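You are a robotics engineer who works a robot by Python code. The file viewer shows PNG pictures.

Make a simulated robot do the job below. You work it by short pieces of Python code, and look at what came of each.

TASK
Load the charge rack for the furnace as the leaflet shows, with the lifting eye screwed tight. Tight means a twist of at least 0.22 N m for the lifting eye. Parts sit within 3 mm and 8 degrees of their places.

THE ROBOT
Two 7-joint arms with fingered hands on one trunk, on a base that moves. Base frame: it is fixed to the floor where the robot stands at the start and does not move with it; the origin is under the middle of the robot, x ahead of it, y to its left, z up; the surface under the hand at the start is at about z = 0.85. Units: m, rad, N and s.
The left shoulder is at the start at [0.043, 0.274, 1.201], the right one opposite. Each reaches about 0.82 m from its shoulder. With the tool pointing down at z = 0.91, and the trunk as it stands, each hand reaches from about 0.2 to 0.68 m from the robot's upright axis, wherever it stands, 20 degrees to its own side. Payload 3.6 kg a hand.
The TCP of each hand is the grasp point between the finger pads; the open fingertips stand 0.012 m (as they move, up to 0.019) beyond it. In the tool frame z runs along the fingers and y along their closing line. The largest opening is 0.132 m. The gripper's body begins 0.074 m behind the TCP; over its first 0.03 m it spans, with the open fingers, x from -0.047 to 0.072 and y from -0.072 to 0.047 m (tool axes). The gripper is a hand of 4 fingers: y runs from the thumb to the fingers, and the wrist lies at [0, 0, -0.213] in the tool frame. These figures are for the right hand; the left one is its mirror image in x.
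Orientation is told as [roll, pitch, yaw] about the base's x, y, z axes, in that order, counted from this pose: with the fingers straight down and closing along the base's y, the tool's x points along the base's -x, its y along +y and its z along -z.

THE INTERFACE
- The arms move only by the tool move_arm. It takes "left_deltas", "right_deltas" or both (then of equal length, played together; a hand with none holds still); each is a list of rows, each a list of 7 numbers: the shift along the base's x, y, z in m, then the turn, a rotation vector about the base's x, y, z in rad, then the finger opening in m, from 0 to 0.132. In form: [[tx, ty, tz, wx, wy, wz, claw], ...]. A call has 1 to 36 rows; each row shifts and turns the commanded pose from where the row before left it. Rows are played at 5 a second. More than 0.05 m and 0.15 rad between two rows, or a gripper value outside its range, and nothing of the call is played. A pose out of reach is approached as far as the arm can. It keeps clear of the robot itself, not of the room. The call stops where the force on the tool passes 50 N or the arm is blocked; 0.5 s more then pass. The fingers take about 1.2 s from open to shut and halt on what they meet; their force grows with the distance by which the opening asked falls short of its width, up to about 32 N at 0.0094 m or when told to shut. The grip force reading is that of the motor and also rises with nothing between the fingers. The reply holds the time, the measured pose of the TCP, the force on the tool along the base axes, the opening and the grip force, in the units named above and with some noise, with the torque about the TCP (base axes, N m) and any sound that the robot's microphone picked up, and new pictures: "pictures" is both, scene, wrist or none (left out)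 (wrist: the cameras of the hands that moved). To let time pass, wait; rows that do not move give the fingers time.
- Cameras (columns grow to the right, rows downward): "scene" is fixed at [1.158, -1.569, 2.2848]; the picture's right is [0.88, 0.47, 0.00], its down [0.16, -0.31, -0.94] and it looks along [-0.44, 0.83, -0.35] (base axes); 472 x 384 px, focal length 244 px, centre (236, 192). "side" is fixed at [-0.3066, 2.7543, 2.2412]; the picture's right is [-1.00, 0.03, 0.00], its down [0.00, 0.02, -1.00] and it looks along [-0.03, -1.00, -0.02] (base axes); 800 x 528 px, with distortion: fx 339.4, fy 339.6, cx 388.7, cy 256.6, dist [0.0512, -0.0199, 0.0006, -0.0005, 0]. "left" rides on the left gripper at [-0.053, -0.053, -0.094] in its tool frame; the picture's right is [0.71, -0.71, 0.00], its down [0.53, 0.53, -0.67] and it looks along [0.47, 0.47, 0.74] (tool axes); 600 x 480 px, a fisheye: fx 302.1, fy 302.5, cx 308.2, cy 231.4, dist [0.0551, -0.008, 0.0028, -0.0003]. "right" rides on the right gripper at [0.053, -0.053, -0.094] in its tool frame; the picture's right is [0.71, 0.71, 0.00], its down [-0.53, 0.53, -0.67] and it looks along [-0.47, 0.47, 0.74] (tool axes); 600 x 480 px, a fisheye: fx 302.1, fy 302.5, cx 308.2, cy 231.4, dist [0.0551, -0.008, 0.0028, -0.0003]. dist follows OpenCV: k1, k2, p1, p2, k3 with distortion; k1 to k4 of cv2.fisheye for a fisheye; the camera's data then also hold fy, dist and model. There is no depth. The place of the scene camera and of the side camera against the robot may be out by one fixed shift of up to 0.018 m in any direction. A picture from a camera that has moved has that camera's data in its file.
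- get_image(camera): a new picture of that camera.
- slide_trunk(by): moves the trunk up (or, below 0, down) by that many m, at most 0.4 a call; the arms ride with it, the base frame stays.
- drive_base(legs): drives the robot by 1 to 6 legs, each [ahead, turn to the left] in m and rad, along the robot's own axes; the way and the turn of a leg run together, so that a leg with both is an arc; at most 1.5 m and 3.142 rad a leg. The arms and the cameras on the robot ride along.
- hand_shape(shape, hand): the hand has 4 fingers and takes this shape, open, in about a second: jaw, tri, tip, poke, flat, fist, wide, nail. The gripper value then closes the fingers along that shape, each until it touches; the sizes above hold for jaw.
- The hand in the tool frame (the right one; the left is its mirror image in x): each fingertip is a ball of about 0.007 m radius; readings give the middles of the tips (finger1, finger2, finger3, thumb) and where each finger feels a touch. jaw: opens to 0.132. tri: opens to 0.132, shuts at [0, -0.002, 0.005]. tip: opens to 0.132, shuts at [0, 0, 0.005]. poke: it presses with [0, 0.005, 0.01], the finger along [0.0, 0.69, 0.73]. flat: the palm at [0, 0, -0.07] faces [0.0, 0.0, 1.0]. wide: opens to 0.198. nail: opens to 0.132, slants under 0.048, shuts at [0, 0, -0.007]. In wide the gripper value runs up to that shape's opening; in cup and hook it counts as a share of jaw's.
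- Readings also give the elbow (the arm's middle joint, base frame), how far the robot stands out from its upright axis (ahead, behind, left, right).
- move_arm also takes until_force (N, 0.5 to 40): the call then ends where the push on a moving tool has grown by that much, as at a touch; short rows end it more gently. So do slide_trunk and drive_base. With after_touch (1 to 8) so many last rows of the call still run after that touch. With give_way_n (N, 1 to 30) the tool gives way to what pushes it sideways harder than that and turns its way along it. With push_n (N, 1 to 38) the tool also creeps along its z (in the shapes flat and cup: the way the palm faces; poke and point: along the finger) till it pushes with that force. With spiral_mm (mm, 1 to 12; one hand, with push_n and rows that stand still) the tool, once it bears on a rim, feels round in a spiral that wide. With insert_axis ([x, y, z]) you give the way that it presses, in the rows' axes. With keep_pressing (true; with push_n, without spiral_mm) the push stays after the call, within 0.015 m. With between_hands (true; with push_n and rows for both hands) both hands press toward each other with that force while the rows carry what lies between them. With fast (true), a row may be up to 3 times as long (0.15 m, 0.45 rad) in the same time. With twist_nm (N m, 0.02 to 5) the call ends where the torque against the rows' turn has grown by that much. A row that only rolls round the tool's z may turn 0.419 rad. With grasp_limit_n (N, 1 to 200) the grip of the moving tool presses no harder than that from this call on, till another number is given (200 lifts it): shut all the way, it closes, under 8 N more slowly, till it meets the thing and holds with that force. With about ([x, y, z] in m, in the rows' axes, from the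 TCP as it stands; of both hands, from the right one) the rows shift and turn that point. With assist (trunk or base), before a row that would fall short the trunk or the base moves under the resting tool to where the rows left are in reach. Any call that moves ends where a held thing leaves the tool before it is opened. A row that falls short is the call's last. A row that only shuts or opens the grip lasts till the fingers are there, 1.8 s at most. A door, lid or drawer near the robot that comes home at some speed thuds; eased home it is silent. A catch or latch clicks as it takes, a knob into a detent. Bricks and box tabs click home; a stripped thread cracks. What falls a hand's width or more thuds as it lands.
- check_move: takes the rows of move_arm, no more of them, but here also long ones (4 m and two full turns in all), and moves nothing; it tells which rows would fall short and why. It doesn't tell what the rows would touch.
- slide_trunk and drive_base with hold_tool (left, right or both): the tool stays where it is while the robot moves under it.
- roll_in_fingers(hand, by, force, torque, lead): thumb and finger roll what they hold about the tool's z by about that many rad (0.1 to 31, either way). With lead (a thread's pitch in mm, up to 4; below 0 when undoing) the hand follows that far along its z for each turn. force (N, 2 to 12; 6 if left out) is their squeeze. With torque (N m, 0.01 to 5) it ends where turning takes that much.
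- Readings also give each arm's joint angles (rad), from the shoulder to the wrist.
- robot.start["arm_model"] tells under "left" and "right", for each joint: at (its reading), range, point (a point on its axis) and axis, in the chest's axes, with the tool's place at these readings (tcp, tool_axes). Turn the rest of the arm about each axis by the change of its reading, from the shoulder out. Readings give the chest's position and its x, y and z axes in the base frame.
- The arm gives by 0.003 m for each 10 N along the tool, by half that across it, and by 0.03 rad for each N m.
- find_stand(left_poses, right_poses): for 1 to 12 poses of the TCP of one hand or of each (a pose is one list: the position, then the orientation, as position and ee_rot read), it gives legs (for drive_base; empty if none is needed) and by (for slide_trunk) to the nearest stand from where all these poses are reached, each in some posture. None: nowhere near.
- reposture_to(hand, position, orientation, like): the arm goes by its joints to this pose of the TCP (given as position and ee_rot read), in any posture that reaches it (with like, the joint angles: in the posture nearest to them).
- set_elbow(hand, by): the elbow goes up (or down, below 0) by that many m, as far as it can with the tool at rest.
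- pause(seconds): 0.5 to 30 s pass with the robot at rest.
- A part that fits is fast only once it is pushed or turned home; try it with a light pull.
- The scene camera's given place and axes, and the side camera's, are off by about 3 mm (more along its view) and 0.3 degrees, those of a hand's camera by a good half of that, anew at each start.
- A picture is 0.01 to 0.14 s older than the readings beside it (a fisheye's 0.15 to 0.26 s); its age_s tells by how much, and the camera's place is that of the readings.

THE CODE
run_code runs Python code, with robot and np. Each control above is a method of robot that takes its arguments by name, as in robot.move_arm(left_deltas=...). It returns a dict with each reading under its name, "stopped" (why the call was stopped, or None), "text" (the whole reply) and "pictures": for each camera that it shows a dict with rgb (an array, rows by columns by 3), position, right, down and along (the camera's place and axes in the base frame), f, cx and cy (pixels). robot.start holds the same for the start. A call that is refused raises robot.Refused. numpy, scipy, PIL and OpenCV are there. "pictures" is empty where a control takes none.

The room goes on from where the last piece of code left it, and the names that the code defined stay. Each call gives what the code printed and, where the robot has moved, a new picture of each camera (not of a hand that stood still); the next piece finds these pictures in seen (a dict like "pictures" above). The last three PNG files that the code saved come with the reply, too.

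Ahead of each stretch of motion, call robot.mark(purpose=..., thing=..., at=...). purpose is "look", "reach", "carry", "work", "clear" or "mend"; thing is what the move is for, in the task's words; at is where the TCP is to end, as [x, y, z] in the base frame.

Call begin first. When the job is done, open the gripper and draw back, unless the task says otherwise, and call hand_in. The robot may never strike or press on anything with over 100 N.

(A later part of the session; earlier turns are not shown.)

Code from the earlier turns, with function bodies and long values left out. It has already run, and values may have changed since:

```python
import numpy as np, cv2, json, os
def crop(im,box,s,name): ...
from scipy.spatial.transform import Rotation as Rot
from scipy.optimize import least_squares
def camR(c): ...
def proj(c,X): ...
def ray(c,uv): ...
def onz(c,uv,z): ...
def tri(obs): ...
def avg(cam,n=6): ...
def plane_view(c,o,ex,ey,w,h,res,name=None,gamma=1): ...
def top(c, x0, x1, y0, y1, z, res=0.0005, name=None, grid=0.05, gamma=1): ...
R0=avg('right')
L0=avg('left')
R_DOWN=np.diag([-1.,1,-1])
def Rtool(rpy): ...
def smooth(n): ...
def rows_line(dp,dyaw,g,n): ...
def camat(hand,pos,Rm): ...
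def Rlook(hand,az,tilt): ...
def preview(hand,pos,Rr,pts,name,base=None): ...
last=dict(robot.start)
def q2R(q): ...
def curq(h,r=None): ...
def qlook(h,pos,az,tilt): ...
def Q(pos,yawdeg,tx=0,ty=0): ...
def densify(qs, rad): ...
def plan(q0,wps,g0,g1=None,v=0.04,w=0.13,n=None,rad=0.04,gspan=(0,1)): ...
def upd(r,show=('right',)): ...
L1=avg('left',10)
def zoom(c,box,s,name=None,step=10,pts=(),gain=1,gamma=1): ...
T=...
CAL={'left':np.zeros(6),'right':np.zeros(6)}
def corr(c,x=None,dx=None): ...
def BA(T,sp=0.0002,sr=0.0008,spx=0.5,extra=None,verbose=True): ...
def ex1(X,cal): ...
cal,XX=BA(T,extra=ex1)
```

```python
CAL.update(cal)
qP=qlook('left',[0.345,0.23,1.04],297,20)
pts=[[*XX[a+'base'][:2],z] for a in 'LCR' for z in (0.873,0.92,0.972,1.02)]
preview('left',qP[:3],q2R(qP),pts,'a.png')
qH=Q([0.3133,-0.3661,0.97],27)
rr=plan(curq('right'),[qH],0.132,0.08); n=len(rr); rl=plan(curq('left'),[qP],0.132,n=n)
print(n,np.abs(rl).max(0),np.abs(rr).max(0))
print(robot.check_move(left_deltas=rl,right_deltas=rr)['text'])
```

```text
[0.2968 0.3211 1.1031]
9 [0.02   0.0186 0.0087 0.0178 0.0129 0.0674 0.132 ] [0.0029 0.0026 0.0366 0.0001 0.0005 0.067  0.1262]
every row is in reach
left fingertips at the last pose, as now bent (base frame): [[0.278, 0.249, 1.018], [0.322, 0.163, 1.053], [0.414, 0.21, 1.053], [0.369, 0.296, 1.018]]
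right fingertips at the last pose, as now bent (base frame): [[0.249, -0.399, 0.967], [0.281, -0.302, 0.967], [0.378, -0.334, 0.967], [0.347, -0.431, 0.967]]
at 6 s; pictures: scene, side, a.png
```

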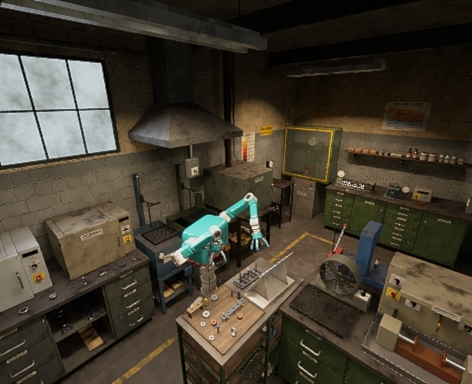

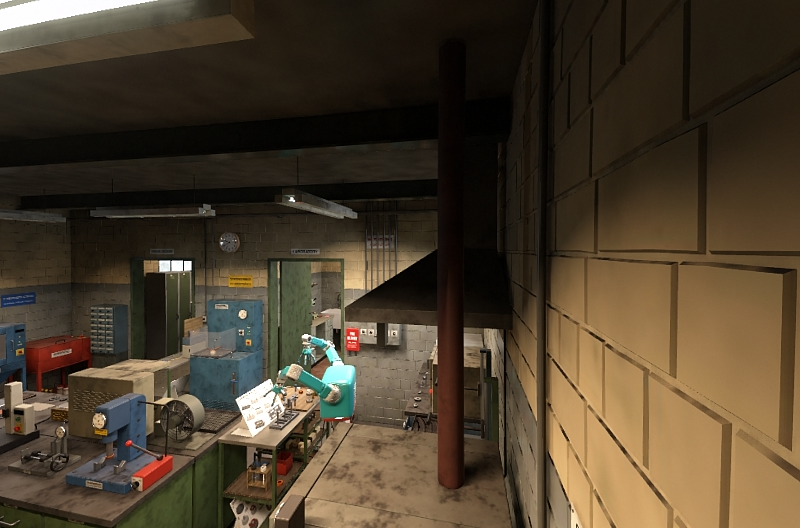

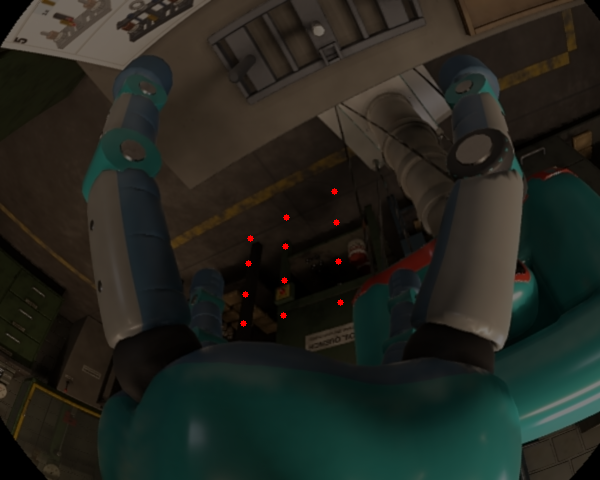

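```python
qP=qlook('left',[0.35,0.23,1.04],297,24)
rr=plan(curq('right'),[qH],0.132,0.082); n=len(rr); rl=plan(curq('left'),[qP],0.132,n=n)
robot.mark(purpose='reach',thing='first large gear',at=[0.3133,-0.3661,0.878])
r=upd(robot.move_arm(left_deltas=rl,right_deltas=rr),('left','right')); print(r['right_fingertips'],r['right_joint angles'],r['left_joint angles'])
def shot(h,n=8):
    c=avg(h,n); c['hand']=h; c['q']=curq(h); c['tips']=np.array(last[h+'_fingertips']); return c
R1=shot('right');L2=shot('left')
zoom(R1,(0,0,600,400),2.4,'a.png',50,gain=1)
zoom(L2,(170,110,450,340),5,'b.png',20,gain=1.5,pts=[XX[a+b] for a in 'LCR' for b in('top','base')]);
```

```text
left p [0.351  0.2312 1.0395] tilt [-0.365 -0.19 ] yaw 162.2 F [0.6, 0.0, 0.1] T [0.03, -0.01, 0.0] gap 0.1318 gf 0.1 | stop: None t 9.2
right p [ 0.3153 -0.3668  0.9722] tilt [0.001 0.   ] yaw 27.0 F [0.4, 1.0, -0.4] T [0.0, -0.01, 0.02] gap 0.0815 gf 0.1 | stop: None t 9.2
[[0.0467, -0.0003, 0.0048], [0.0002, 0.0475, 0.0055], [-0.0473, 0.0006, 0.0047], [0.0001, -0.0483, 0.0051]] [1.134, 1.695, -1.173, 2.353, -1.485, 1.347, 2.032] [2.14, 1.539, -2.082, 2.4, -1.297, 0.775, 2.335]
at 9 s; pictures: scene, right, left, side, a.png, b.png
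```

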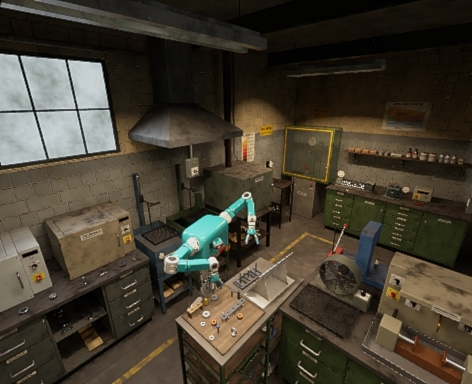

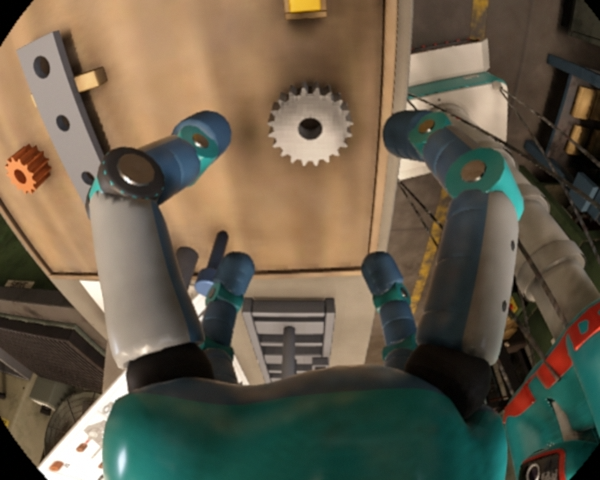

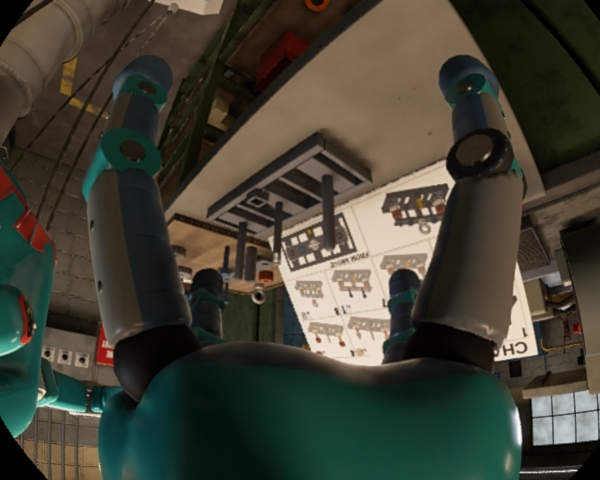

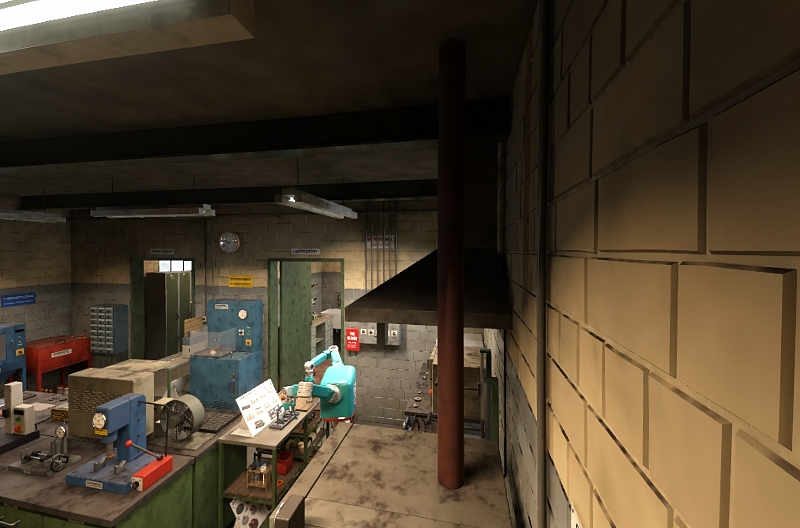

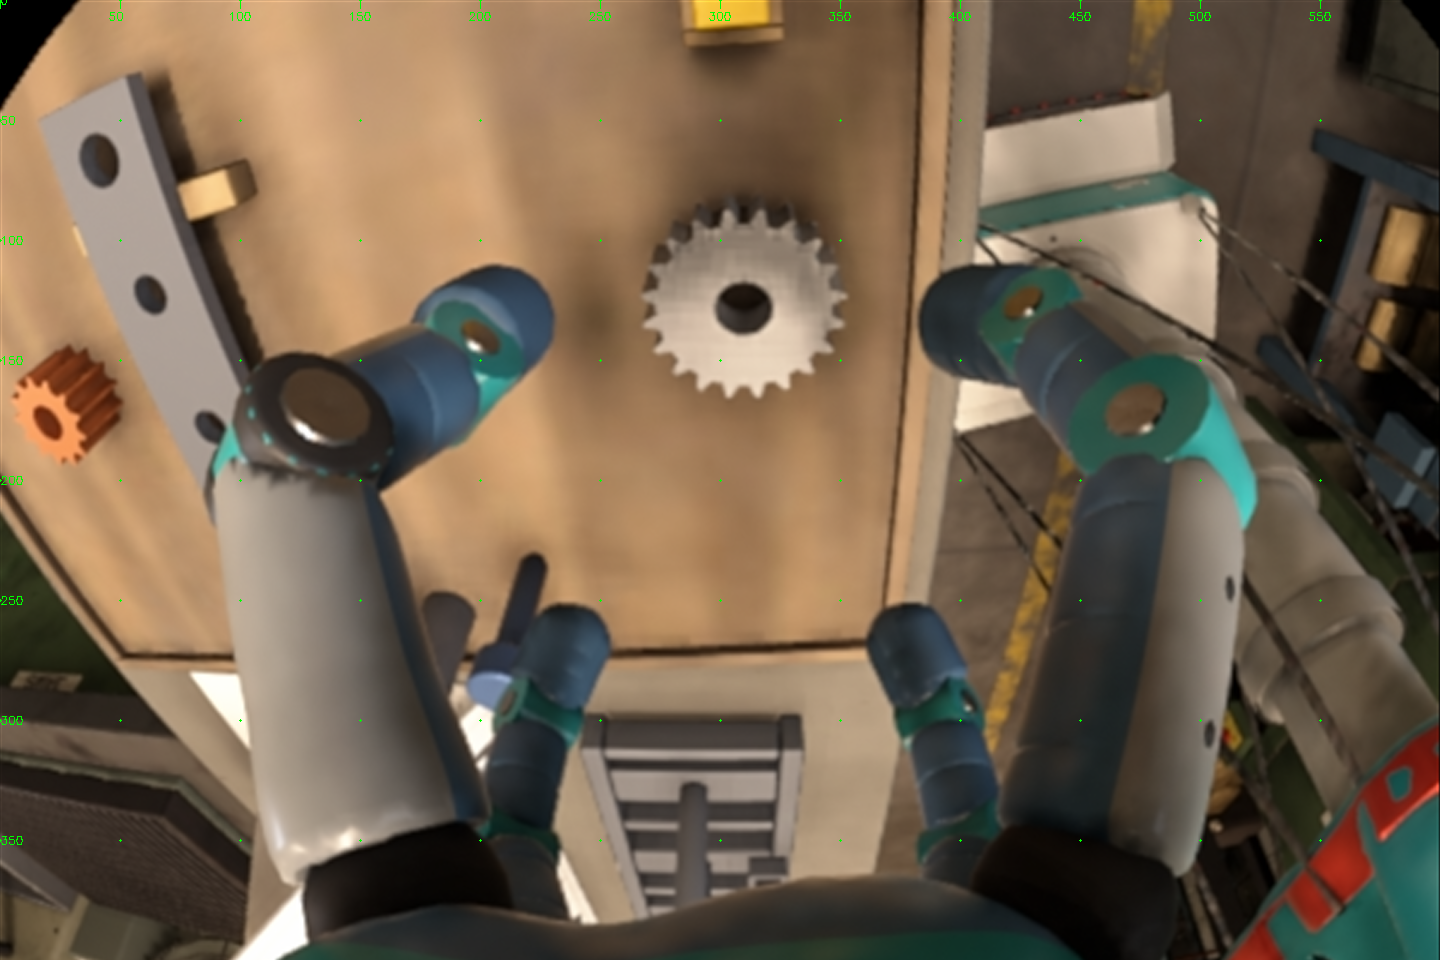

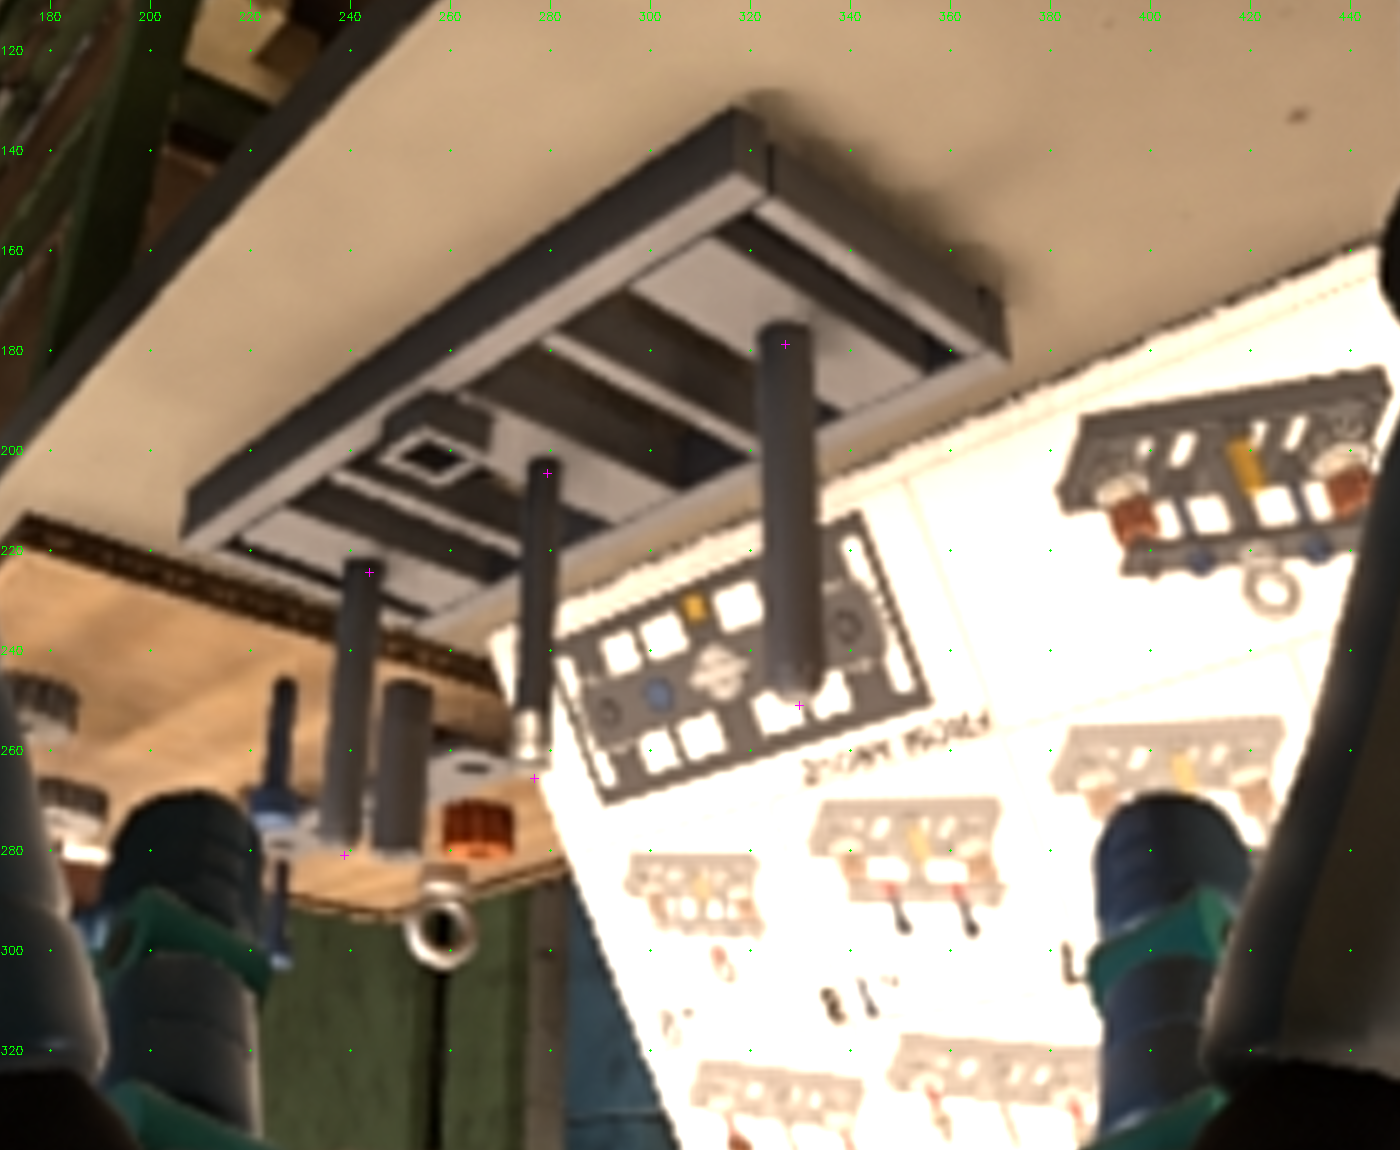

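```python
def tcp_from_cam(c):
    raw=c.get('raw',c); h=c['hand']; s=-1 if h=='left' else 1
    Rc=camR(raw); U,_,Vt=np.linalg.svd(Rc); Rc=U@Vt
    Ct=CT[h]; Rt=Rc.T@Ct[1]   # tool axes as columns
    return np.asarray(raw['position'])-Rt@Ct[0],Rt
CT={}
for h in('left','right'):
    c=robot.start['pictures'][h]; Rt=Rtool(robot.start[h+'_ee_rot'])
    print(h,Rt.T@(c['position']-np.array(robot.start[h+'_position'])),camR(c)@Rt)
s2=np.sqrt(.5); ca,sa=0.7433,0.6690
CT['right']=(np.array([.0533,-.0533,-.0945]),np.array([[s2,s2,0],[-ca*s2,ca*s2,-sa],[-sa*s2,sa*s2,ca]]))
CT['left']=(np.array([-.0533,-.0533,-.0945]),np.array([[s2,-s2,0],[ca*s2,ca*s2,-sa],[sa*s2,sa*s2,ca]]))
for c in (R0,L0,L1,R1,L2): print(tcp_from_cam(c)[0],c.get('q'))
print([robot.get_image(camera='right')['pictures']['right']['position'] for i in range(4)])
f=lambda x,y:(20+x/3.5-0.35,y/3.5-0.35)
T['gear1'].append((R1,(310,128.3)));T['barhole5'].append((R1,(41.3,66.7)))
T['barhole4']=[(R0,f(601,316)),(R1,(62.5,122.7)),(L1,(81,178.6))]
T['cop2']=[(R0,f(526,471)),(R1,(19.6,176)),(L2,(265.6,280.3))]
T['sleeve']=[(R0,(275.4,171.5)),(L2,(249.3,281))]
T['Rbase'].append((R1,(289,329)))
for k,uv in dict(Ltop=(329.3,249.5),Lbase=(327,177),Cbase=(278.7,203.3),Ctop=(276,263),Rbase=(242.8,223.5),Rtop=(238.5,279.5),frontRcorner=(206.3,217.7),backLcorner=(372,182.5),lfyellow=(308.8,231.4),lfblue2=(301.6,248.6),lfeye=(424.3,228.6),lfy5=(419,202.5),pin1=(224.5,274),lfc1=(342.3,212.3),lfc2=(356,250.3)).items(): T[k].append((L2,uv))
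cal,XX=BA(T,extra=ex1)
zoom(R1,(255,70,365,180),10,'a.png',10);zoom(R1,(180,220,350,385),7,'b.png',10);
```

```text
left [-0.0543 -0.0521 -0.0945] [[ 0.709  -0.7052  0.0003]
 [ 0.5237  0.5263 -0.6698]
 [ 0.4723  0.4751  0.7425]]
right [ 0.0533 -0.0535 -0.0948] [[ 0.7063  0.7079  0.0001]
 [-0.5265  0.5253 -0.6685]
 [-0.4734  0.4721  0.7437]]
[ 0.3342 -0.348   1.2272] None
[0.4205 0.0003 1.1868] None
[0.4858 0.1008 1.101 ] None
[ 0.3155 -0.3672  0.9702] [ 0.3153 -0.3668  0.9722  0.0009  0.0005  0.471 ]
[0.3521 0.2316 1.0388] [ 0.351   0.2312  1.0395 -0.3652 -0.1895  2.8305]
[array([ 0.2921, -0.4387,  1.0648]), array([ 0.2921, -0.4387,  1.0648]), array([ 0.2921, -0.4387,  1.0648]), array([ 0.2921, -0.4387,  1.0648])]
L [ 1.9448  1.0596  3.6361 -2.4911 -0.4709  0.2209] +- [0.619  1.4486 1.0736 1.7874 1.7356 1.4373]
R [ 1.9547 -1.4543  3.0559  1.0302 -0.4636  5.2379] +- [1.1612 1.5312 1.5814 1.8885 2.1183 2.1233]
dv [[ 0.14  0.04  0.03 -0.18  0.55  0.08]
 [ 0.01 -0.06  0.    0.38  0.24 -0.07]
 [-0.13  0.03 -0.03 -0.29 -0.89 -0.01]
 [-0.02 -0.03  0.03  0.19 -0.17  0.11]
 [ 0.04  0.01 -0.01 -0.15  0.15  0.06]]
Ltop [0.474  0.0496 0.9722] [0.5 0.5 1.7] [[0.4, 0.1], [0.3, 0.1], [-0.2, -0.1]]
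Rtop [ 0.4154 -0.1308  0.9721] [0.6 0.8 1.7] [[0.5, 0.1], [-0.1, 0.1], [-0.7, 0.1]]
Rbase [ 0.4157 -0.1309  0.8733] [0.6 0.8 1.8] [[-0.2, 0.2], [-0.0, -0.1], [0.2, 0.3], [0.2, -0.4]]
Cbase [ 0.4446 -0.0404  0.8735] [0.5 0.6 1.8] [[0.1, 0.1], [0.2, -0.1], [0.0, -0.2]]
Ctop [ 0.4446 -0.0404  0.9666] [0.5 0.6 1.8] [[-0.1, 0.1], [-0.1, -0.5], [0.0, 0.3]]
Lbase [0.474  0.0498 0.8733] [0.6 0.6 1.8] [[-0.1, 0.1], [-0.4, 0.1], [-0.3, -0.0]]
frontRcorner [ 0.3537 -0.1449  0.8711] [0.6 0.8 1.8] [[-0.5, -0.5], [0.5, 0.0], [-0.2, 0.1], [-0.3, 0.3]]
backLcorner [0.5344 0.0656 0.8716] [0.6 0.6 1.8] [[0.7, -0.2], [0.0, -0.0], [1.1, 0.2], [-0.6, -0.3]]
gear1 [ 0.313  -0.3637  0.8757] [0.9 1.  1.9] [[-0.2, -0.2], [-0.3, -0.0], [0.0, 0.1]]
pin1 [ 0.4228 -0.2864  0.9219] [0.8 1.1 1.9] [[-0.5, -0.3], [-0.4, 0.4], [-0.1, -0.1]]
pin2 [ 0.4924 -0.5977  0.9219] [1.3 1.5 1.9] [[-0.0, -0.1], [-0.0, 0.0]]
cop1 [ 0.4323 -0.5559  0.8818] [1.3 1.5 2.4] [[0.1, 0.1], [0.1, -0.1]]
sp1 [ 0.479  -0.6562  0.872 ] [1.6 2.  2.6] [[0.1, 0.1], [0.0, -0.0]]
barhole5 [ 0.4675 -0.4849  0.8801] [1.2 1.1 2. ] [[0.1, 0.2], [0.2, 0.1], [0.0, -0.1]]
lfBL [0.6168 0.1853 0.8557] [1.2 0.8 2.3] [[0.0, -0.0], [0.1, 0.0], [-0.2, 0.2]]
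lfyellow [ 0.5327 -0.1141  0.8718] [0.8 0.9 1.9] [[-0.0, -0.1], [-0.0, -0.1], [0.1, 0.1]]
lfblue1 [ 0.5538 -0.0878  0.8936] [0.8 0.9 1.9] [[0.0, 0.0], [0.0, -0.0]]
lfblue2 [ 0.5351 -0.1475  0.8931] [0.8 1.  1.9] [[-0.0, -0.1], [0.1, -0.2], [0.2, 0.3]]
lfc1 [ 0.5527 -0.0349  0.8648] [0.8 0.9 2. ] [[-0.1, 0.1], [-0.1, 0.3], [-0.1, -0.3]]
lfc2 [ 0.5849 -0.0466  0.922 ] [0.9 0.9 1.9] [[-0.4, -0.3], [-0.2, 0.2], [0.4, 0.1]]
lfsp [ 0.6502 -0.141   1.0789] [1.  1.  1.8] [[0.0, 0.1], [0.0, -0.1]]
lfred [ 0.6313 -0.1216  1.04  ] [1.  0.9 1.8] [[-0.0, -0.1], [-0.0, 0.1]]
lfeye [0.6207 0.0693 0.9231] [0.8 0.6 1.9] [[-0.2, -0.2], [-0.6, 0.0], [-0.2, -0.1]]
lfy5 [0.6066 0.0806 0.8914] [0.8 0.6 1.9] [[-0.2, -0.5], [-0.2, -0.2], [0.2, -0.4], [0.4, 0.5]]
lfred5 [0.6618 0.115  0.964 ] [1.1 0.7 1.9] [[-0.1, -0.1], [-0.2, 0.0]]
lfinner [0.6182 0.1754 0.8616] [1.4 0.9 2.5] [[0.5, 0.4], [1.3, -0.1]]
barhole4 [ 0.4795 -0.4419  0.8797] [1.2 1.  2. ] [[0.4, -0.2], [-0.1, -0.0], [0.4, 0.3]]
cop2 [ 0.5636 -0.4294  0.883 ] [1.3 1.1 2. ] [[-0.0, 0.1], [0.1, -0.1], [-0.0, 0.1]]
sleeve [ 0.4742 -0.2725  0.9333] [1. 1. 2.] [[0.0, -0.0], [0.0, 0.0]]
at 9 s; pictures: a.png, b.png
```

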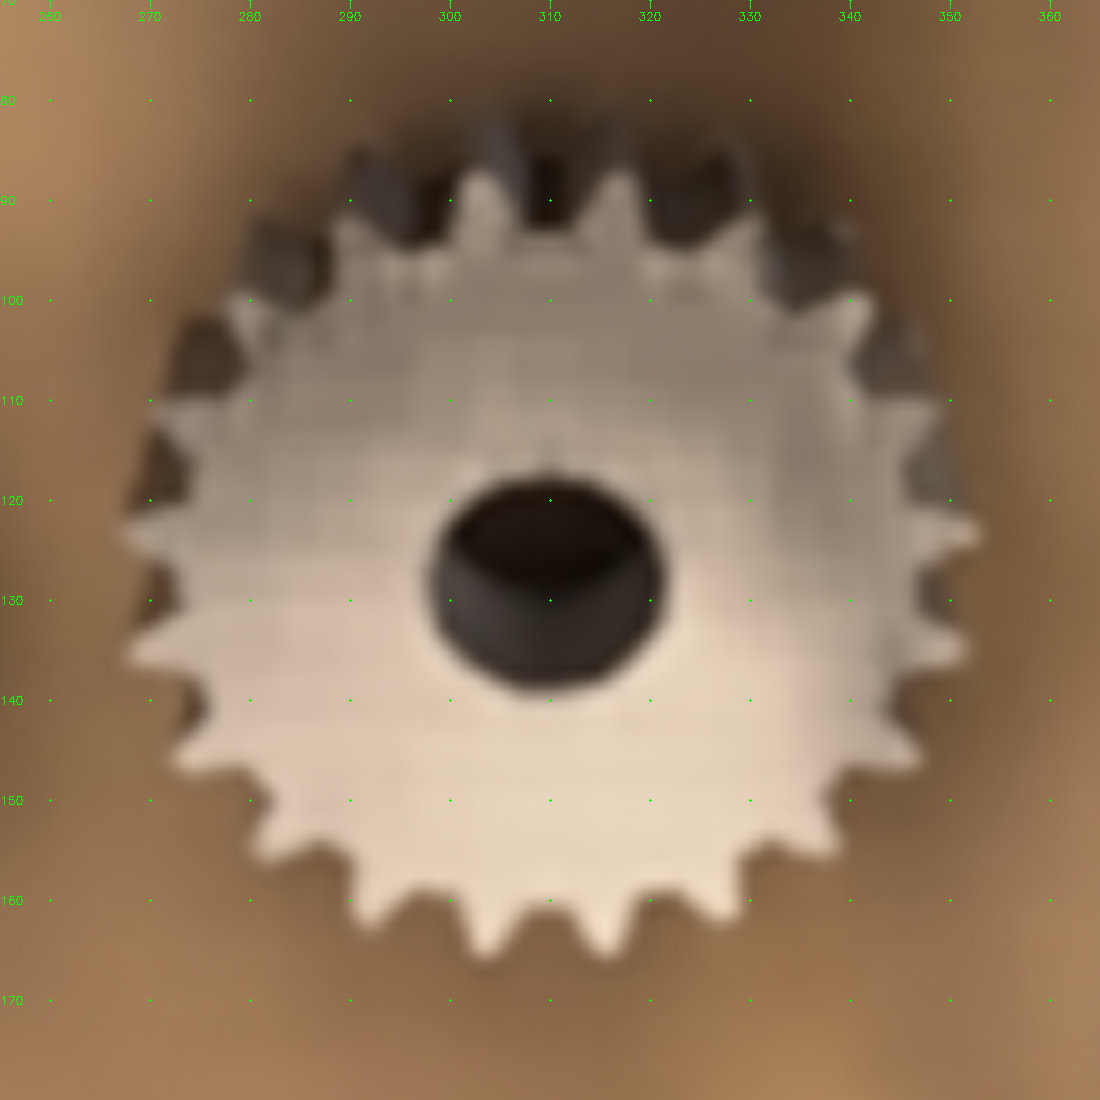

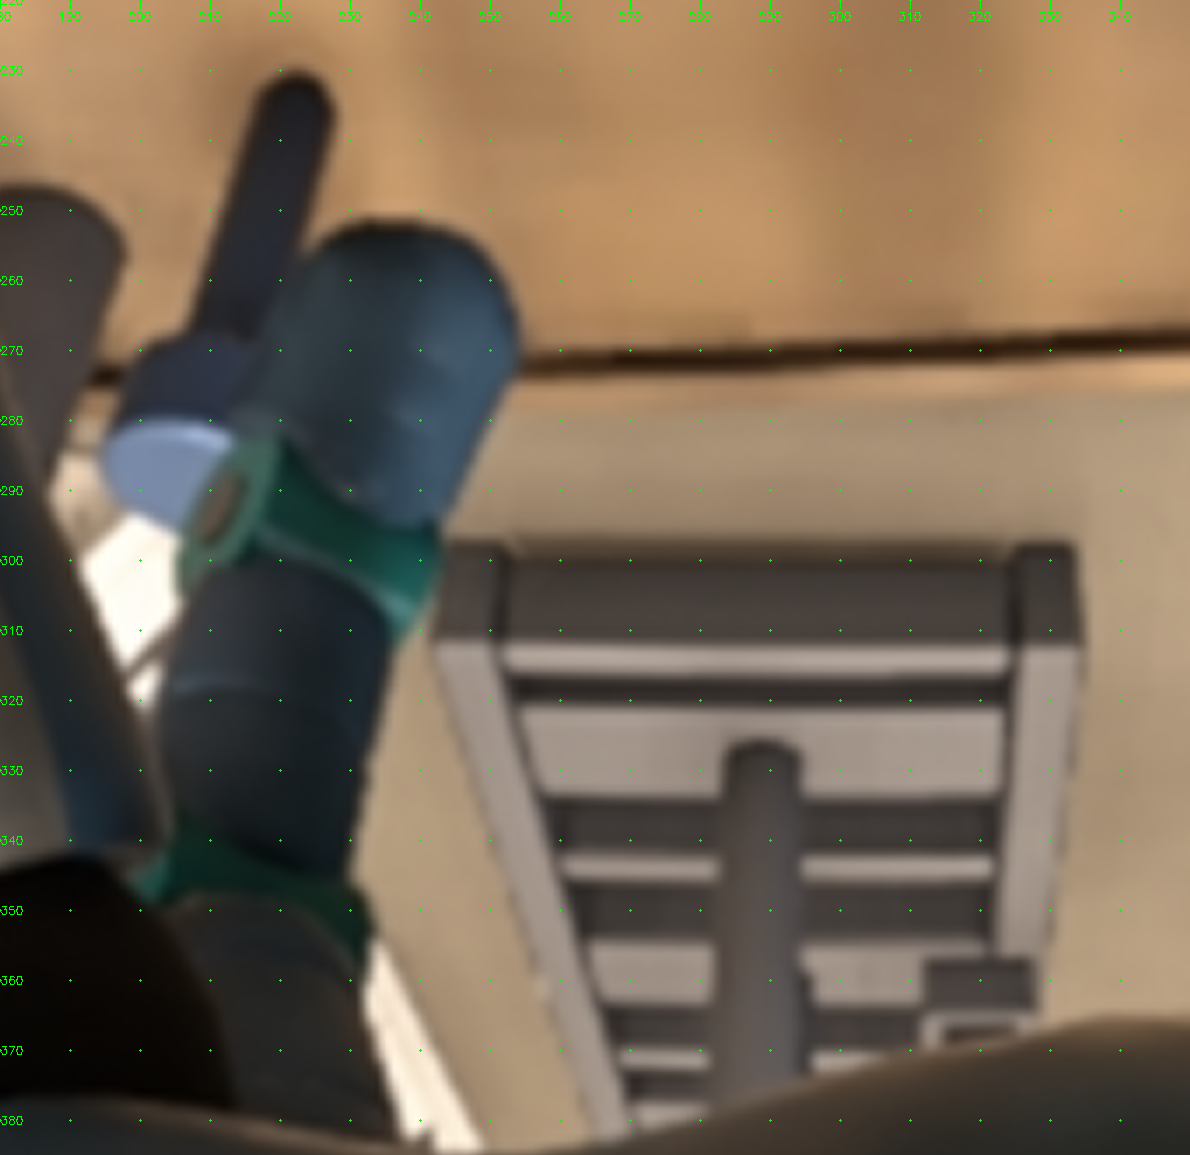

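```python
CAL.update(cal)
def hereq(h='right',c=None):
    if c is None:
        c=dict(robot.get_image(camera=h)['pictures'][h]); c['hand']=h
    p,Rt=tcp_from_cam(c)
    rr={h+'_position':p,h+'_ee_rot':Rot.from_matrix(Rt@R_DOWN).as_euler('xyz')}
    return curq(h,rr)
def shot(h,n=8):
    c=avg(h,n); c['hand']=h; c['q']=hereq(h,c); c['tips']=np.array(last[h+'_fingertips']); return c
G={'right':0.082,'left':0.132}
def go(wps,g=None,h='right',still=0,kw={},show=True,**pk):
    q0=hereq(h); g1=G[h] if g is None else g
    rows=plan(q0,wps,G[h],g1,**pk)+[[0,0,0,0,0,0,g1]]*still
    G[h]=g1
    r=robot.move_arm(**{h+'_deltas':rows},**kw); upd(r,(h,) if show else ())
    extra=[l for l in r['text'].split('\n') if l.split(':')[0] not in last]
    if extra: print('  ',extra)
    q=hereq(h); print('   n',len(rows),'cam-tcp',q[:3],'err mm',np.round((q[:3]-np.array(wps[-1])[:3])*1e3,1),'tilt',np.round(q[3:5],4))
    return r
def grip(g,h='right',n=1,**kw):
    G[h]=g; r=robot.move_arm(**{h+'_deltas':[[0,0,0,0,0,0,g]]*n},**kw); upd(r,(h,)); print('   tips',r[h+'_fingertips'])
    extra=[l for l in r['text'].split('\n') if l.split(':')[0] not in last]
    if extra: print('  ',extra)
    return r
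print(hereq())
r=go([Q([0.3130,-0.3637,0.8745],27)],0.074,v=0.03,gspan=(0,0.5))
R2=shot('right')
zoom(R2,(150,80,470,350),4,'a.png',20,pts=[])
print(onz(corr(R2),(308,217),0.8757))
```

```text
[ 0.3155 -0.3672  0.9702 -0.0015 -0.0002  0.4705]
right p [ 0.3121 -0.3631  0.8778] tilt [ 0.002 -0.004] yaw 27.0 F [-0.3, 0.0, 0.2] T [-0.05, 0.0, -0.03] gap 0.0737 gf 0.1 | stop: None t 10.8
   n 6 cam-tcp [ 0.3129 -0.3625  0.8754] err mm [-0.1  1.2  0.9] tilt [ 0.0026 -0.0028]
[ 0.3111 -0.3622  0.8757]
at 11 s; pictures: scene, right, side, a.png
```

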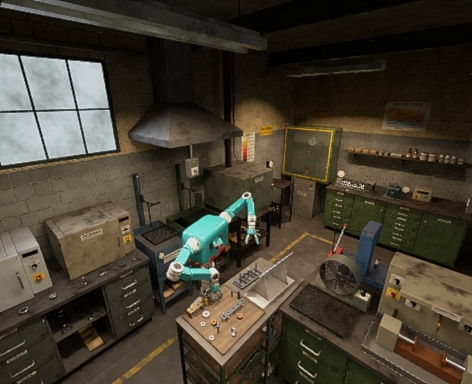

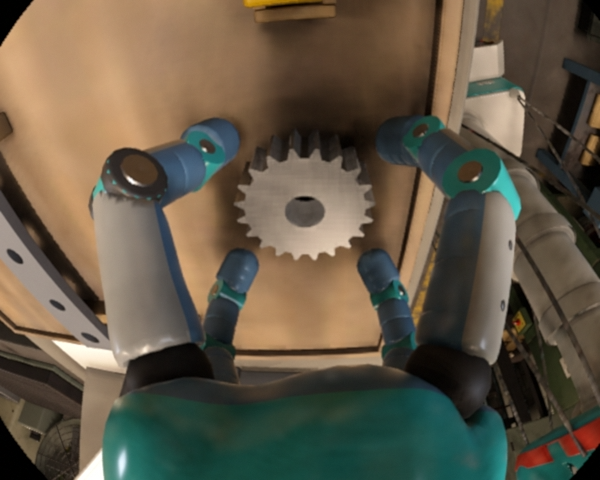

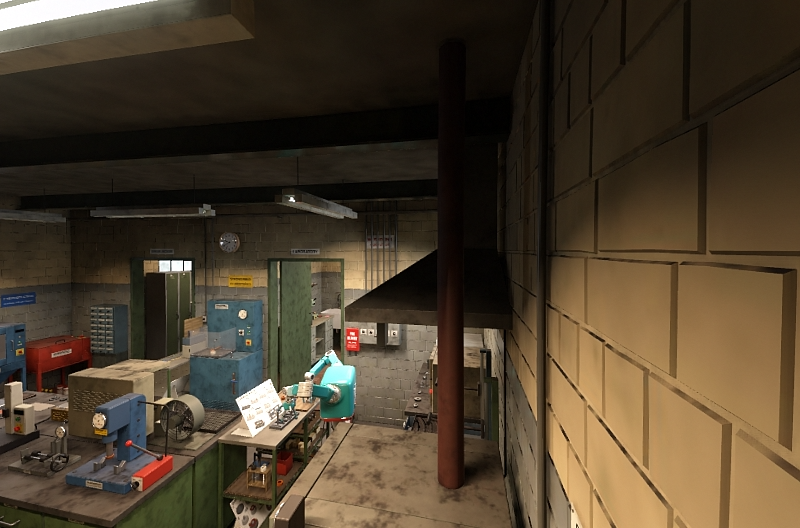

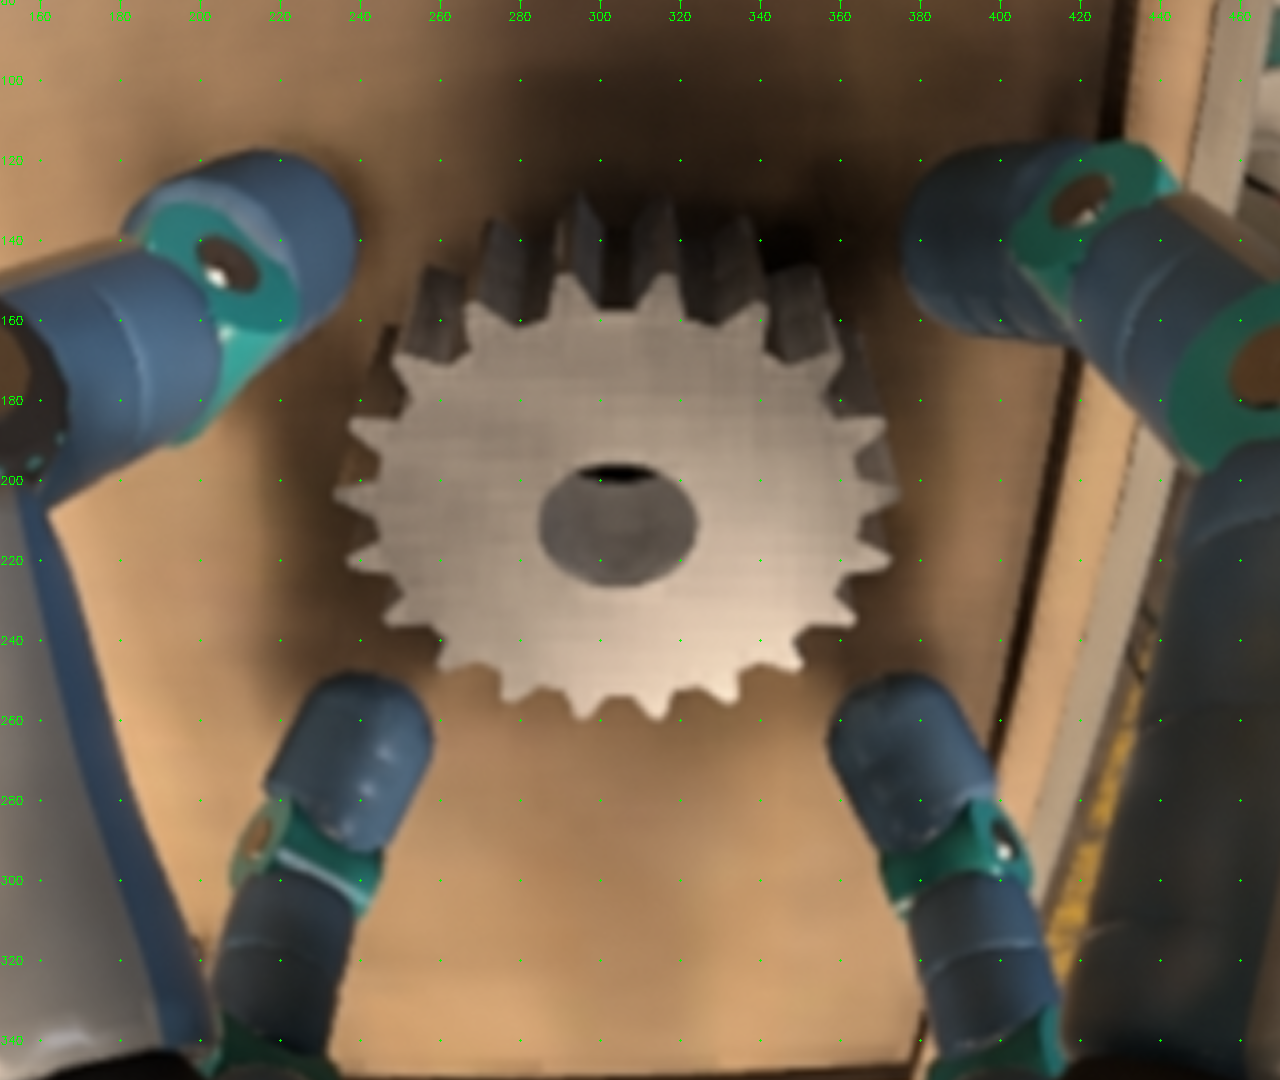

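```python
from scipy.ndimage import map_coordinates, gaussian_filter1d
def samp(c,uv):
    return np.stack([map_coordinates(c['rgb'][...,k],[uv[...,1],uv[...,0]],order=1,mode='nearest') for k in range(3)],-1)
def fitcirc(c,xy,z,r,w=0.002,angs=None,it=3,fixr=False,raw=False):
    c=c if raw else corr(c)
    xy=np.array(xy[:2],float); A_=np.radians(np.arange(0,360,6) if angs is None else np.array(angs))
    for k in range(it):
        rs=np.linspace(r-w,r+w,61); D=np.stack([np.cos(A_),np.sin(A_)],1)
        Pp=np.concatenate([xy+D[:,None,:]*rs[None,:,None],np.full((len(A_),61,1),z)],-1)
        I=samp(c,proj(c,Pp)); g=np.linalg.norm(gaussian_filter1d(I,4,axis=1,order=1),axis=-1)
        j=g[:,4:-4].argmax(1)+4; E=Pp[np.arange(len(A_)),j,:2]; wt=np.sqrt(g.max(1)/g.max())
        s=least_squares(lambda p:(np.linalg.norm(E-p[:2],axis=1)-(r if fixr else p[2]))*1e3*wt,[*xy,r],loss='cauchy',f_scale=0.15,x_scale=1e-3)
        xy=s.x[:2]; r=r if fixr else s.x[2]; w=max(w*0.7,0.001)
    X=np.array([*xy,z])
    return X,r,float(np.median(np.abs(s.fun))),proj(c,X)
def circ(X,r,z=None):
    a=np.linspace(0,2*np.pi,49); return np.stack([X[0]+r*np.cos(a),X[1]+r*np.sin(a),np.full(49,X[2] if z is None else z)],1)
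for c in(R0,R1,R2): print(fitcirc(c,[0.313,-0.3637],0.8757,0.0078))
def fitball(c,uv,r,angs,w=4):
    uv=np.array(uv,float);A_=np.radians(np.array(angs,float));D=np.stack([np.cos(A_),np.sin(A_)],1)
    for k in range(3):
        rs=np.linspace(r-w,r+w,41);Pp=uv+D[:,None]*rs[None,:,None]
        I=samp(c,Pp); g=np.linalg.norm(gaussian_filter1d(I,3,axis=1,order=1),axis=-1)
        E=Pp[np.arange(len(A_)),g[:,3:-3].argmax(1)+3]
        s=least_squares(lambda p:np.linalg.norm(E-p[:2],axis=1)-p[2],[*uv,r],loss='cauchy',f_scale=0.3); uv=s.x[:2];r=s.x[2]
    return uv,r
Rt=q2R(R2['q']).as_matrix()@R_DOWN
print(R2['tips']); print(proj(corr(R2),R2['q'][:3]+R2['tips']@Rt.T))
for uv,r,an in(((215,141),24,range(-110,50,5)),((399,140),23,range(130,280,5)),((240,266),18,range(-140,20,5)),((375,266),18,range(160,320,5))): print(fitball(R2,uv,r,list(an)))
```

```text
(array([ 0.3127, -0.3632,  0.8757]), 0.007186395279448272, 0.16086920637569752, array([308.8652,  39.3401]))
(array([ 0.3133, -0.3636,  0.8757]), 0.007665989258305383, 0.06149939673717629, array([309.7003, 128.5849]))
(array([ 0.3116, -0.365 ,  0.8757]), 0.007596025916372737, 0.03280823402999827, array([304.2802, 211.9674]))
[[ 0.0439 -0.0003  0.0057]
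 [ 0.0004  0.0444  0.0049]
 [-0.044  -0.0006  0.0046]
 [ 0.0001 -0.0444  0.0042]]
[[390.1275 137.7263]
 [370.7844 260.9877]
 [238.2873 261.4484]
 [212.4606 140.5317]]
(array([214.1258, 141.9853]), 24.76765334060524)
(array([399.6148, 141.1834]), 25.44211140820972)
(array([240.0179, 265.9448]), 18.435772114012895)
(array([375.1591, 266.3084]), 18.491356612027264)
at 11 s; pictures: none, as the robot has not moved
```

```python
BALL=[]
def addballs(c,gap,L):
    rr=(gap+0.014)/2; sgn=1 if c['hand']=='right' else -1
    # order: near-left, near-right, far-left, far-right in the picture
    tips=[[0,-rr],[rr,0],[-rr,0],[0,rr]] if sgn==1 else [[-rr,0],[0,-rr],[0,rr],[rr,0]]
    for t,(uv,r,an) in zip(tips,L):
        u,rp=fitball(c,uv,r,list(an)); print(u,rp); BALL.append((c,np.array([*t,0.005]),u))
addballs(R2,0.074,(((215,141),24,range(-110,50,5)),((399,140),24,range(130,280,5)),((240,266),18,range(-140,20,5)),((375,266),18,range(160,320,5))))
addballs(R1,0.082,(((207,134),24,range(-110,50,5)),((407,133),24,range(130,280,5)),((236,269.5),18,range(-140,20,5)),((379,269),18,range(160,320,5))))
addballs(L1,0.132,(((147,80),25,range(-130,20,5)),((465,80),25,range(160,310,5)),((207,283),15.5,range(-160,0,5)),((404,283),15.5,range(180,340,5))))
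def ballres(cal,verbose=False):
    # common visual offset of the tips (radial, z) solved inside
    def f(p):
        e=[]
        for c,t,u in BALL:
            pc,Rt=tcp_from_cam(c); tt=t.copy(); tt[:2]*=1+p[0]/np.linalg.norm(t[:2]); tt[2]+=p[1]
            e+=list((proj(corr(c,cal[c['hand']]),pc+Rt@tt)-u)/0.8)
        return np.array(e+[p[0]/0.002,p[1]/0.002])
    f0=f([0,0]); J=np.stack([(f([1e-4,0])-f0)/1e-4,(f([0,1e-4])-f0)/1e-4],1); p=-np.linalg.lstsq(J,f0,rcond=None)[0]
    if verbose: print(p,np.round((f0+J@p)*0.8,1))
    return list(f0+J@p)
T['gear1']=[T['gear1'][0],(R0,(308.87,39.34)),(R1,(309.7,128.58)),(R2,(304.28,211.97))]
ex2=lambda X,cal:ex1(X,cal)+ballres(cal)
cal,XX=BA(T,extra=ex2); ballres(cal,True);
```

```text
[214.1258 141.9853] 24.76765334060524
[400.7546 141.5091] 26.000408537370177
[240.0179 265.9448] 18.435772114012895
[375.1591 266.3084] 18.491356612027264
[207.0603 133.9414] 23.776188042883476
[406.6027 134.3348] 24.49915271190306
[236.423  268.8466] 17.942271539263853
[378.6293 268.565 ] 17.808838599585705
[148.2072  78.4877] 24.0749977079805
[462.5797  78.511 ] 24.39220208681007
[207.4556 283.3669] 15.759345271619043
[403.8325 283.276 ] 15.480763920876274
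L [ 0.9906  1.1693  3.5384 -1.0991  2.3319  0.2336] +- [0.2883 0.8971 0.8617 1.523  1.212  1.0615]
R [ 0.0851 -2.8045  2.6298  0.1849  1.8802  3.7871] +- [0.2567 0.9362 1.053  1.3783 1.4362 1.532 ]
dv [[ 0.23  0.02  0.06 -0.31  0.84  0.34]
 [ 0.06 -0.05  0.01  0.32  0.47 -0.02]
 [-0.16  0.01 -0.03 -0.23 -1.3  -0.1 ]
 [-0.04  0.03  0.04 -0.19 -0.39  0.05]
 [ 0.21 -0.17 -0.05  0.39  0.75  0.31]
 [-0.13  0.16  0.01 -0.29 -0.24 -0.02]]
Ltop [0.474  0.0493 0.9716] [0.4 0.5 1.2] [[0.7, 0.1], [0.6, 0.0], [-0.2, -0.1]]
Rtop [ 0.4156 -0.1316  0.9714] [0.5 0.7 1.2] [[0.5, 0.2], [-0.1, 0.2], [-0.7, 0.3]]
Rbase [ 0.416  -0.1317  0.8724] [0.5 0.6 1.2] [[-0.2, 0.2], [-0.0, -0.1], [0.2, 0.3], [0.1, -0.4]]
Cbase [ 0.4447 -0.0408  0.8726] [0.5 0.6 1.3] [[0.2, 0.1], [0.2, -0.1], [-0.0, -0.2]]
Ctop [ 0.4448 -0.0407  0.9659] [0.4 0.5 1.3] [[0.0, 0.1], [-0.1, -0.3], [0.1, 0.2]]
Lbase [0.4741 0.0495 0.8724] [0.5 0.5 1.3] [[-0.1, 0.1], [-0.5, 0.1], [-0.3, -0.1]]
frontRcorner [ 0.3539 -0.1459  0.8701] [0.5 0.7 1.3] [[-0.5, -0.5], [0.5, 0.1], [-0.2, 0.1], [-0.4, 0.3]]
backLcorner [0.5345 0.0655 0.8707] [0.6 0.6 1.3] [[0.7, -0.2], [-0.0, -0.0], [1.1, 0.3], [-0.6, -0.4]]
gear1 [ 0.3137 -0.365   0.8734] [0.4 0.7 1.4] [[0.0, -0.7], [-0.3, 0.0], [0.6, -0.7], [-0.3, 0.4]]
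pin1 [ 0.4236 -0.2876  0.9205] [0.7 0.9 1.4] [[-0.4, -0.3], [-0.4, 0.4], [-0.1, -0.2]]
pin2 [ 0.4939 -0.5992  0.9205] [1.  1.3 1.5] [[-0.1, 0.1], [-0.0, 0.1]]
cop1 [ 0.4337 -0.5576  0.88  ] [0.9 1.3 2. ] [[0.1, 0.1], [0.1, -0.1]]
sp1 [ 0.4809 -0.6581  0.8699] [1.2 1.8 2.3] [[0.1, 0.1], [0.0, -0.0]]
barhole5 [ 0.4689 -0.4862  0.8788] [0.9 0.8 1.6] [[0.1, 0.4], [0.1, 0.2], [0.1, -0.1]]
lfBL [0.617  0.1857 0.8546] [1.1 0.8 1.9] [[-0.1, -0.1], [-0.0, 0.1], [-0.3, 0.1]]
lfyellow [ 0.5332 -0.1145  0.8708] [0.7 0.9 1.4] [[-0.0, -0.1], [-0.0, -0.1], [0.1, 0.1]]
lfblue1 [ 0.5543 -0.0881  0.8927] [0.8 0.9 1.5] [[0.0, 0.0], [0.0, -0.1]]
lfblue2 [ 0.5357 -0.148   0.892 ] [0.7 0.9 1.4] [[-0.0, -0.1], [0.1, -0.2], [0.2, 0.3]]
lfc1 [ 0.5531 -0.0351  0.8639] [0.7 0.8 1.5] [[-0.0, 0.1], [-0.1, 0.3], [-0.2, -0.3]]
lfc2 [ 0.5853 -0.0468  0.9212] [0.8 0.9 1.4] [[-0.3, -0.3], [-0.2, 0.2], [0.4, 0.1]]
lfsp [ 0.6509 -0.1414  1.0783] [0.9 0.9 1.3] [[0.0, 0.1], [0.0, -0.1]]
lfred [ 0.632  -0.122   1.0393] [0.8 0.9 1.3] [[-0.0, -0.1], [-0.0, 0.1]]
lfeye [0.6209 0.0695 0.9225] [0.8 0.5 1.4] [[-0.2, -0.1], [-0.5, 0.0], [-0.2, -0.1]]
lfy5 [0.6068 0.0807 0.8907] [0.7 0.5 1.4] [[-0.2, -0.4], [-0.2, -0.2], [0.1, -0.4], [0.4, 0.5]]
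lfred5 [0.6619 0.1153 0.9635] [1.1 0.6 1.4] [[-0.1, -0.1], [-0.2, 0.0]]
lfinner [0.6186 0.1759 0.8603] [1.3 0.8 2.1] [[0.5, 0.3], [1.1, -0.1]]
barhole4 [ 0.4808 -0.4431  0.8784] [0.9 0.8 1.6] [[0.3, -0.1], [0.0, -0.1], [0.3, 0.5]]
cop2 [ 0.565  -0.4303  0.8816] [1.2 0.8 1.6] [[-0.0, 0.1], [0.1, -0.1], [-0.0, 0.2]]
sleeve [ 0.475  -0.2734  0.9321] [0.8 0.9 1.6] [[0.0, -0.0], [0.0, 0.0]]
[ 0.0014 -0.0003] [ 0.9 -0.3 -1.7 -0.5  0.9 -0.2 -0.9 -1.1 -1.1  0.9  1.5 -0.3 -0.2  0.6  0.4  0.4 -1.3  0.8  0.4  0.   0.1 -0.7  0.1 -0.6  0.6 -0.1]
at 11 s; pictures: none, as the robot has not moved
```

```python
CAL.update(cal)
c=corr(R2); d=np.array([np.cos(np.radians(72)),np.sin(np.radians(72))])
Xg,rg,_,_=fitcirc(R2,[0.3137,-0.365],0.8734,0.0078); print(Xg,rg)
for z in(0.853,0.855,0.857): print(z,proj(c,[*(Xg[:2]+d*rg),z]))
q=hereq(); dp=np.array([Xg[0],Xg[1],0.8725])-q[:3]; print(dp)
r=upd(robot.move_arm(right_deltas=[[*map(float,dp),0,0,0,0.07],[0,0,0,0,0,0,0.0]],grasp_limit_n=20)); G['right']=0.0
print(r['text'])
R3=shot('right'); print(R3['q']); print(fitcirc(R3,Xg,0.8734,0.0078))
```

```text
[ 0.3133 -0.3653  0.8734] 0.0077469330566537365
0.853 [304.811  197.4988]
0.855 [304.7815 200.0777]
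0.857 [304.7514 202.7171]
[ 0.0003 -0.0028 -0.0029]
right p [ 0.3132 -0.3677  0.8733] tilt [ 0.004 -0.003] yaw 26.9 F [-0.2, -0.2, 0.1] T [0.05, 0.02, 0.02] gap 0.0491 gf 19.7 | stop: None t 12.6
clock: 12.6
left_position: [0.351, 0.231, 1.0394]
left_ee_rot: [0.298, 0.288, 2.874]
left_wrist_force: [-0.1, -0.2, -0.1]
left_torque: [0.01, 0.02, 0.04]
left_finger_gap: 0.1318
left_grasp_force: 0.0
left_shape: jaw
left_fingertips: [[-0.0727, -0.0005, 0.0048], [-0.0008, 0.0739, 0.0046], [0.0732, -0.0009, 0.0064], [-0.0002, -0.0734, 0.0047]]
left_joint angles: [2.142, 1.541, -2.08, 2.4, -1.293, 0.777, 2.334]
left_elbow: [0.1576, 0.5341, 1.3386]
right_position: [0.3132, -0.3677, 0.8733]
right_ee_rot: [0.002, -0.004, 0.47]
right_wrist_force: [-0.2, -0.2, 0.1]
right_torque: [0.05, 0.02, 0.02]
right_finger_gap: 0.0491
right_grasp_force: 19.7
right_shape: jaw
right_fingertips: [[0.0292, 0.0001, 0.0031], [-0.0009, 0.0319, 0.0052], [-0.0312, 0.0001, 0.0052], [0.0, -0.0286, 0.0043]]
right_touch: [[0.0257, 0.0008, 0.0047], [0.0003, 0.0289, 0.0054], [-0.0268, 0.0009, 0.0053], [-0.0012, -0.0252, 0.004]]
right_joint angles: [0.974, 1.564, -1.326, 2.302, -1.778, 1.173, 2.105]
right_elbow: [0.1421, -0.5743, 1.2061]
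right joints allow a turn about the tool's z of: [0.873, -5.061]
trunk travel left (down, up): [-0.45, 0.226]
robot x, y, heading: [0.0006, 0.0011, 0.0]
stands out: [0.429, 0.25, 0.606, 0.648]
chest position: [0.0064, -0.0007, 1.1703]
chest axes: [[0.9998, 0.0, -0.0221], [0.0, 1.0, 0.0001], [0.0221, -0.0001, 0.9998]]
[ 0.3137 -0.3662  0.8734  0.0033 -0.0024  0.4711]
(array([ 0.3145, -0.3618,  0.8734]), 0.008041750674768961, 0.04209346739040146, array([308.9202, 228.7158]))
at 13 s; pictures: scene, right, side
```

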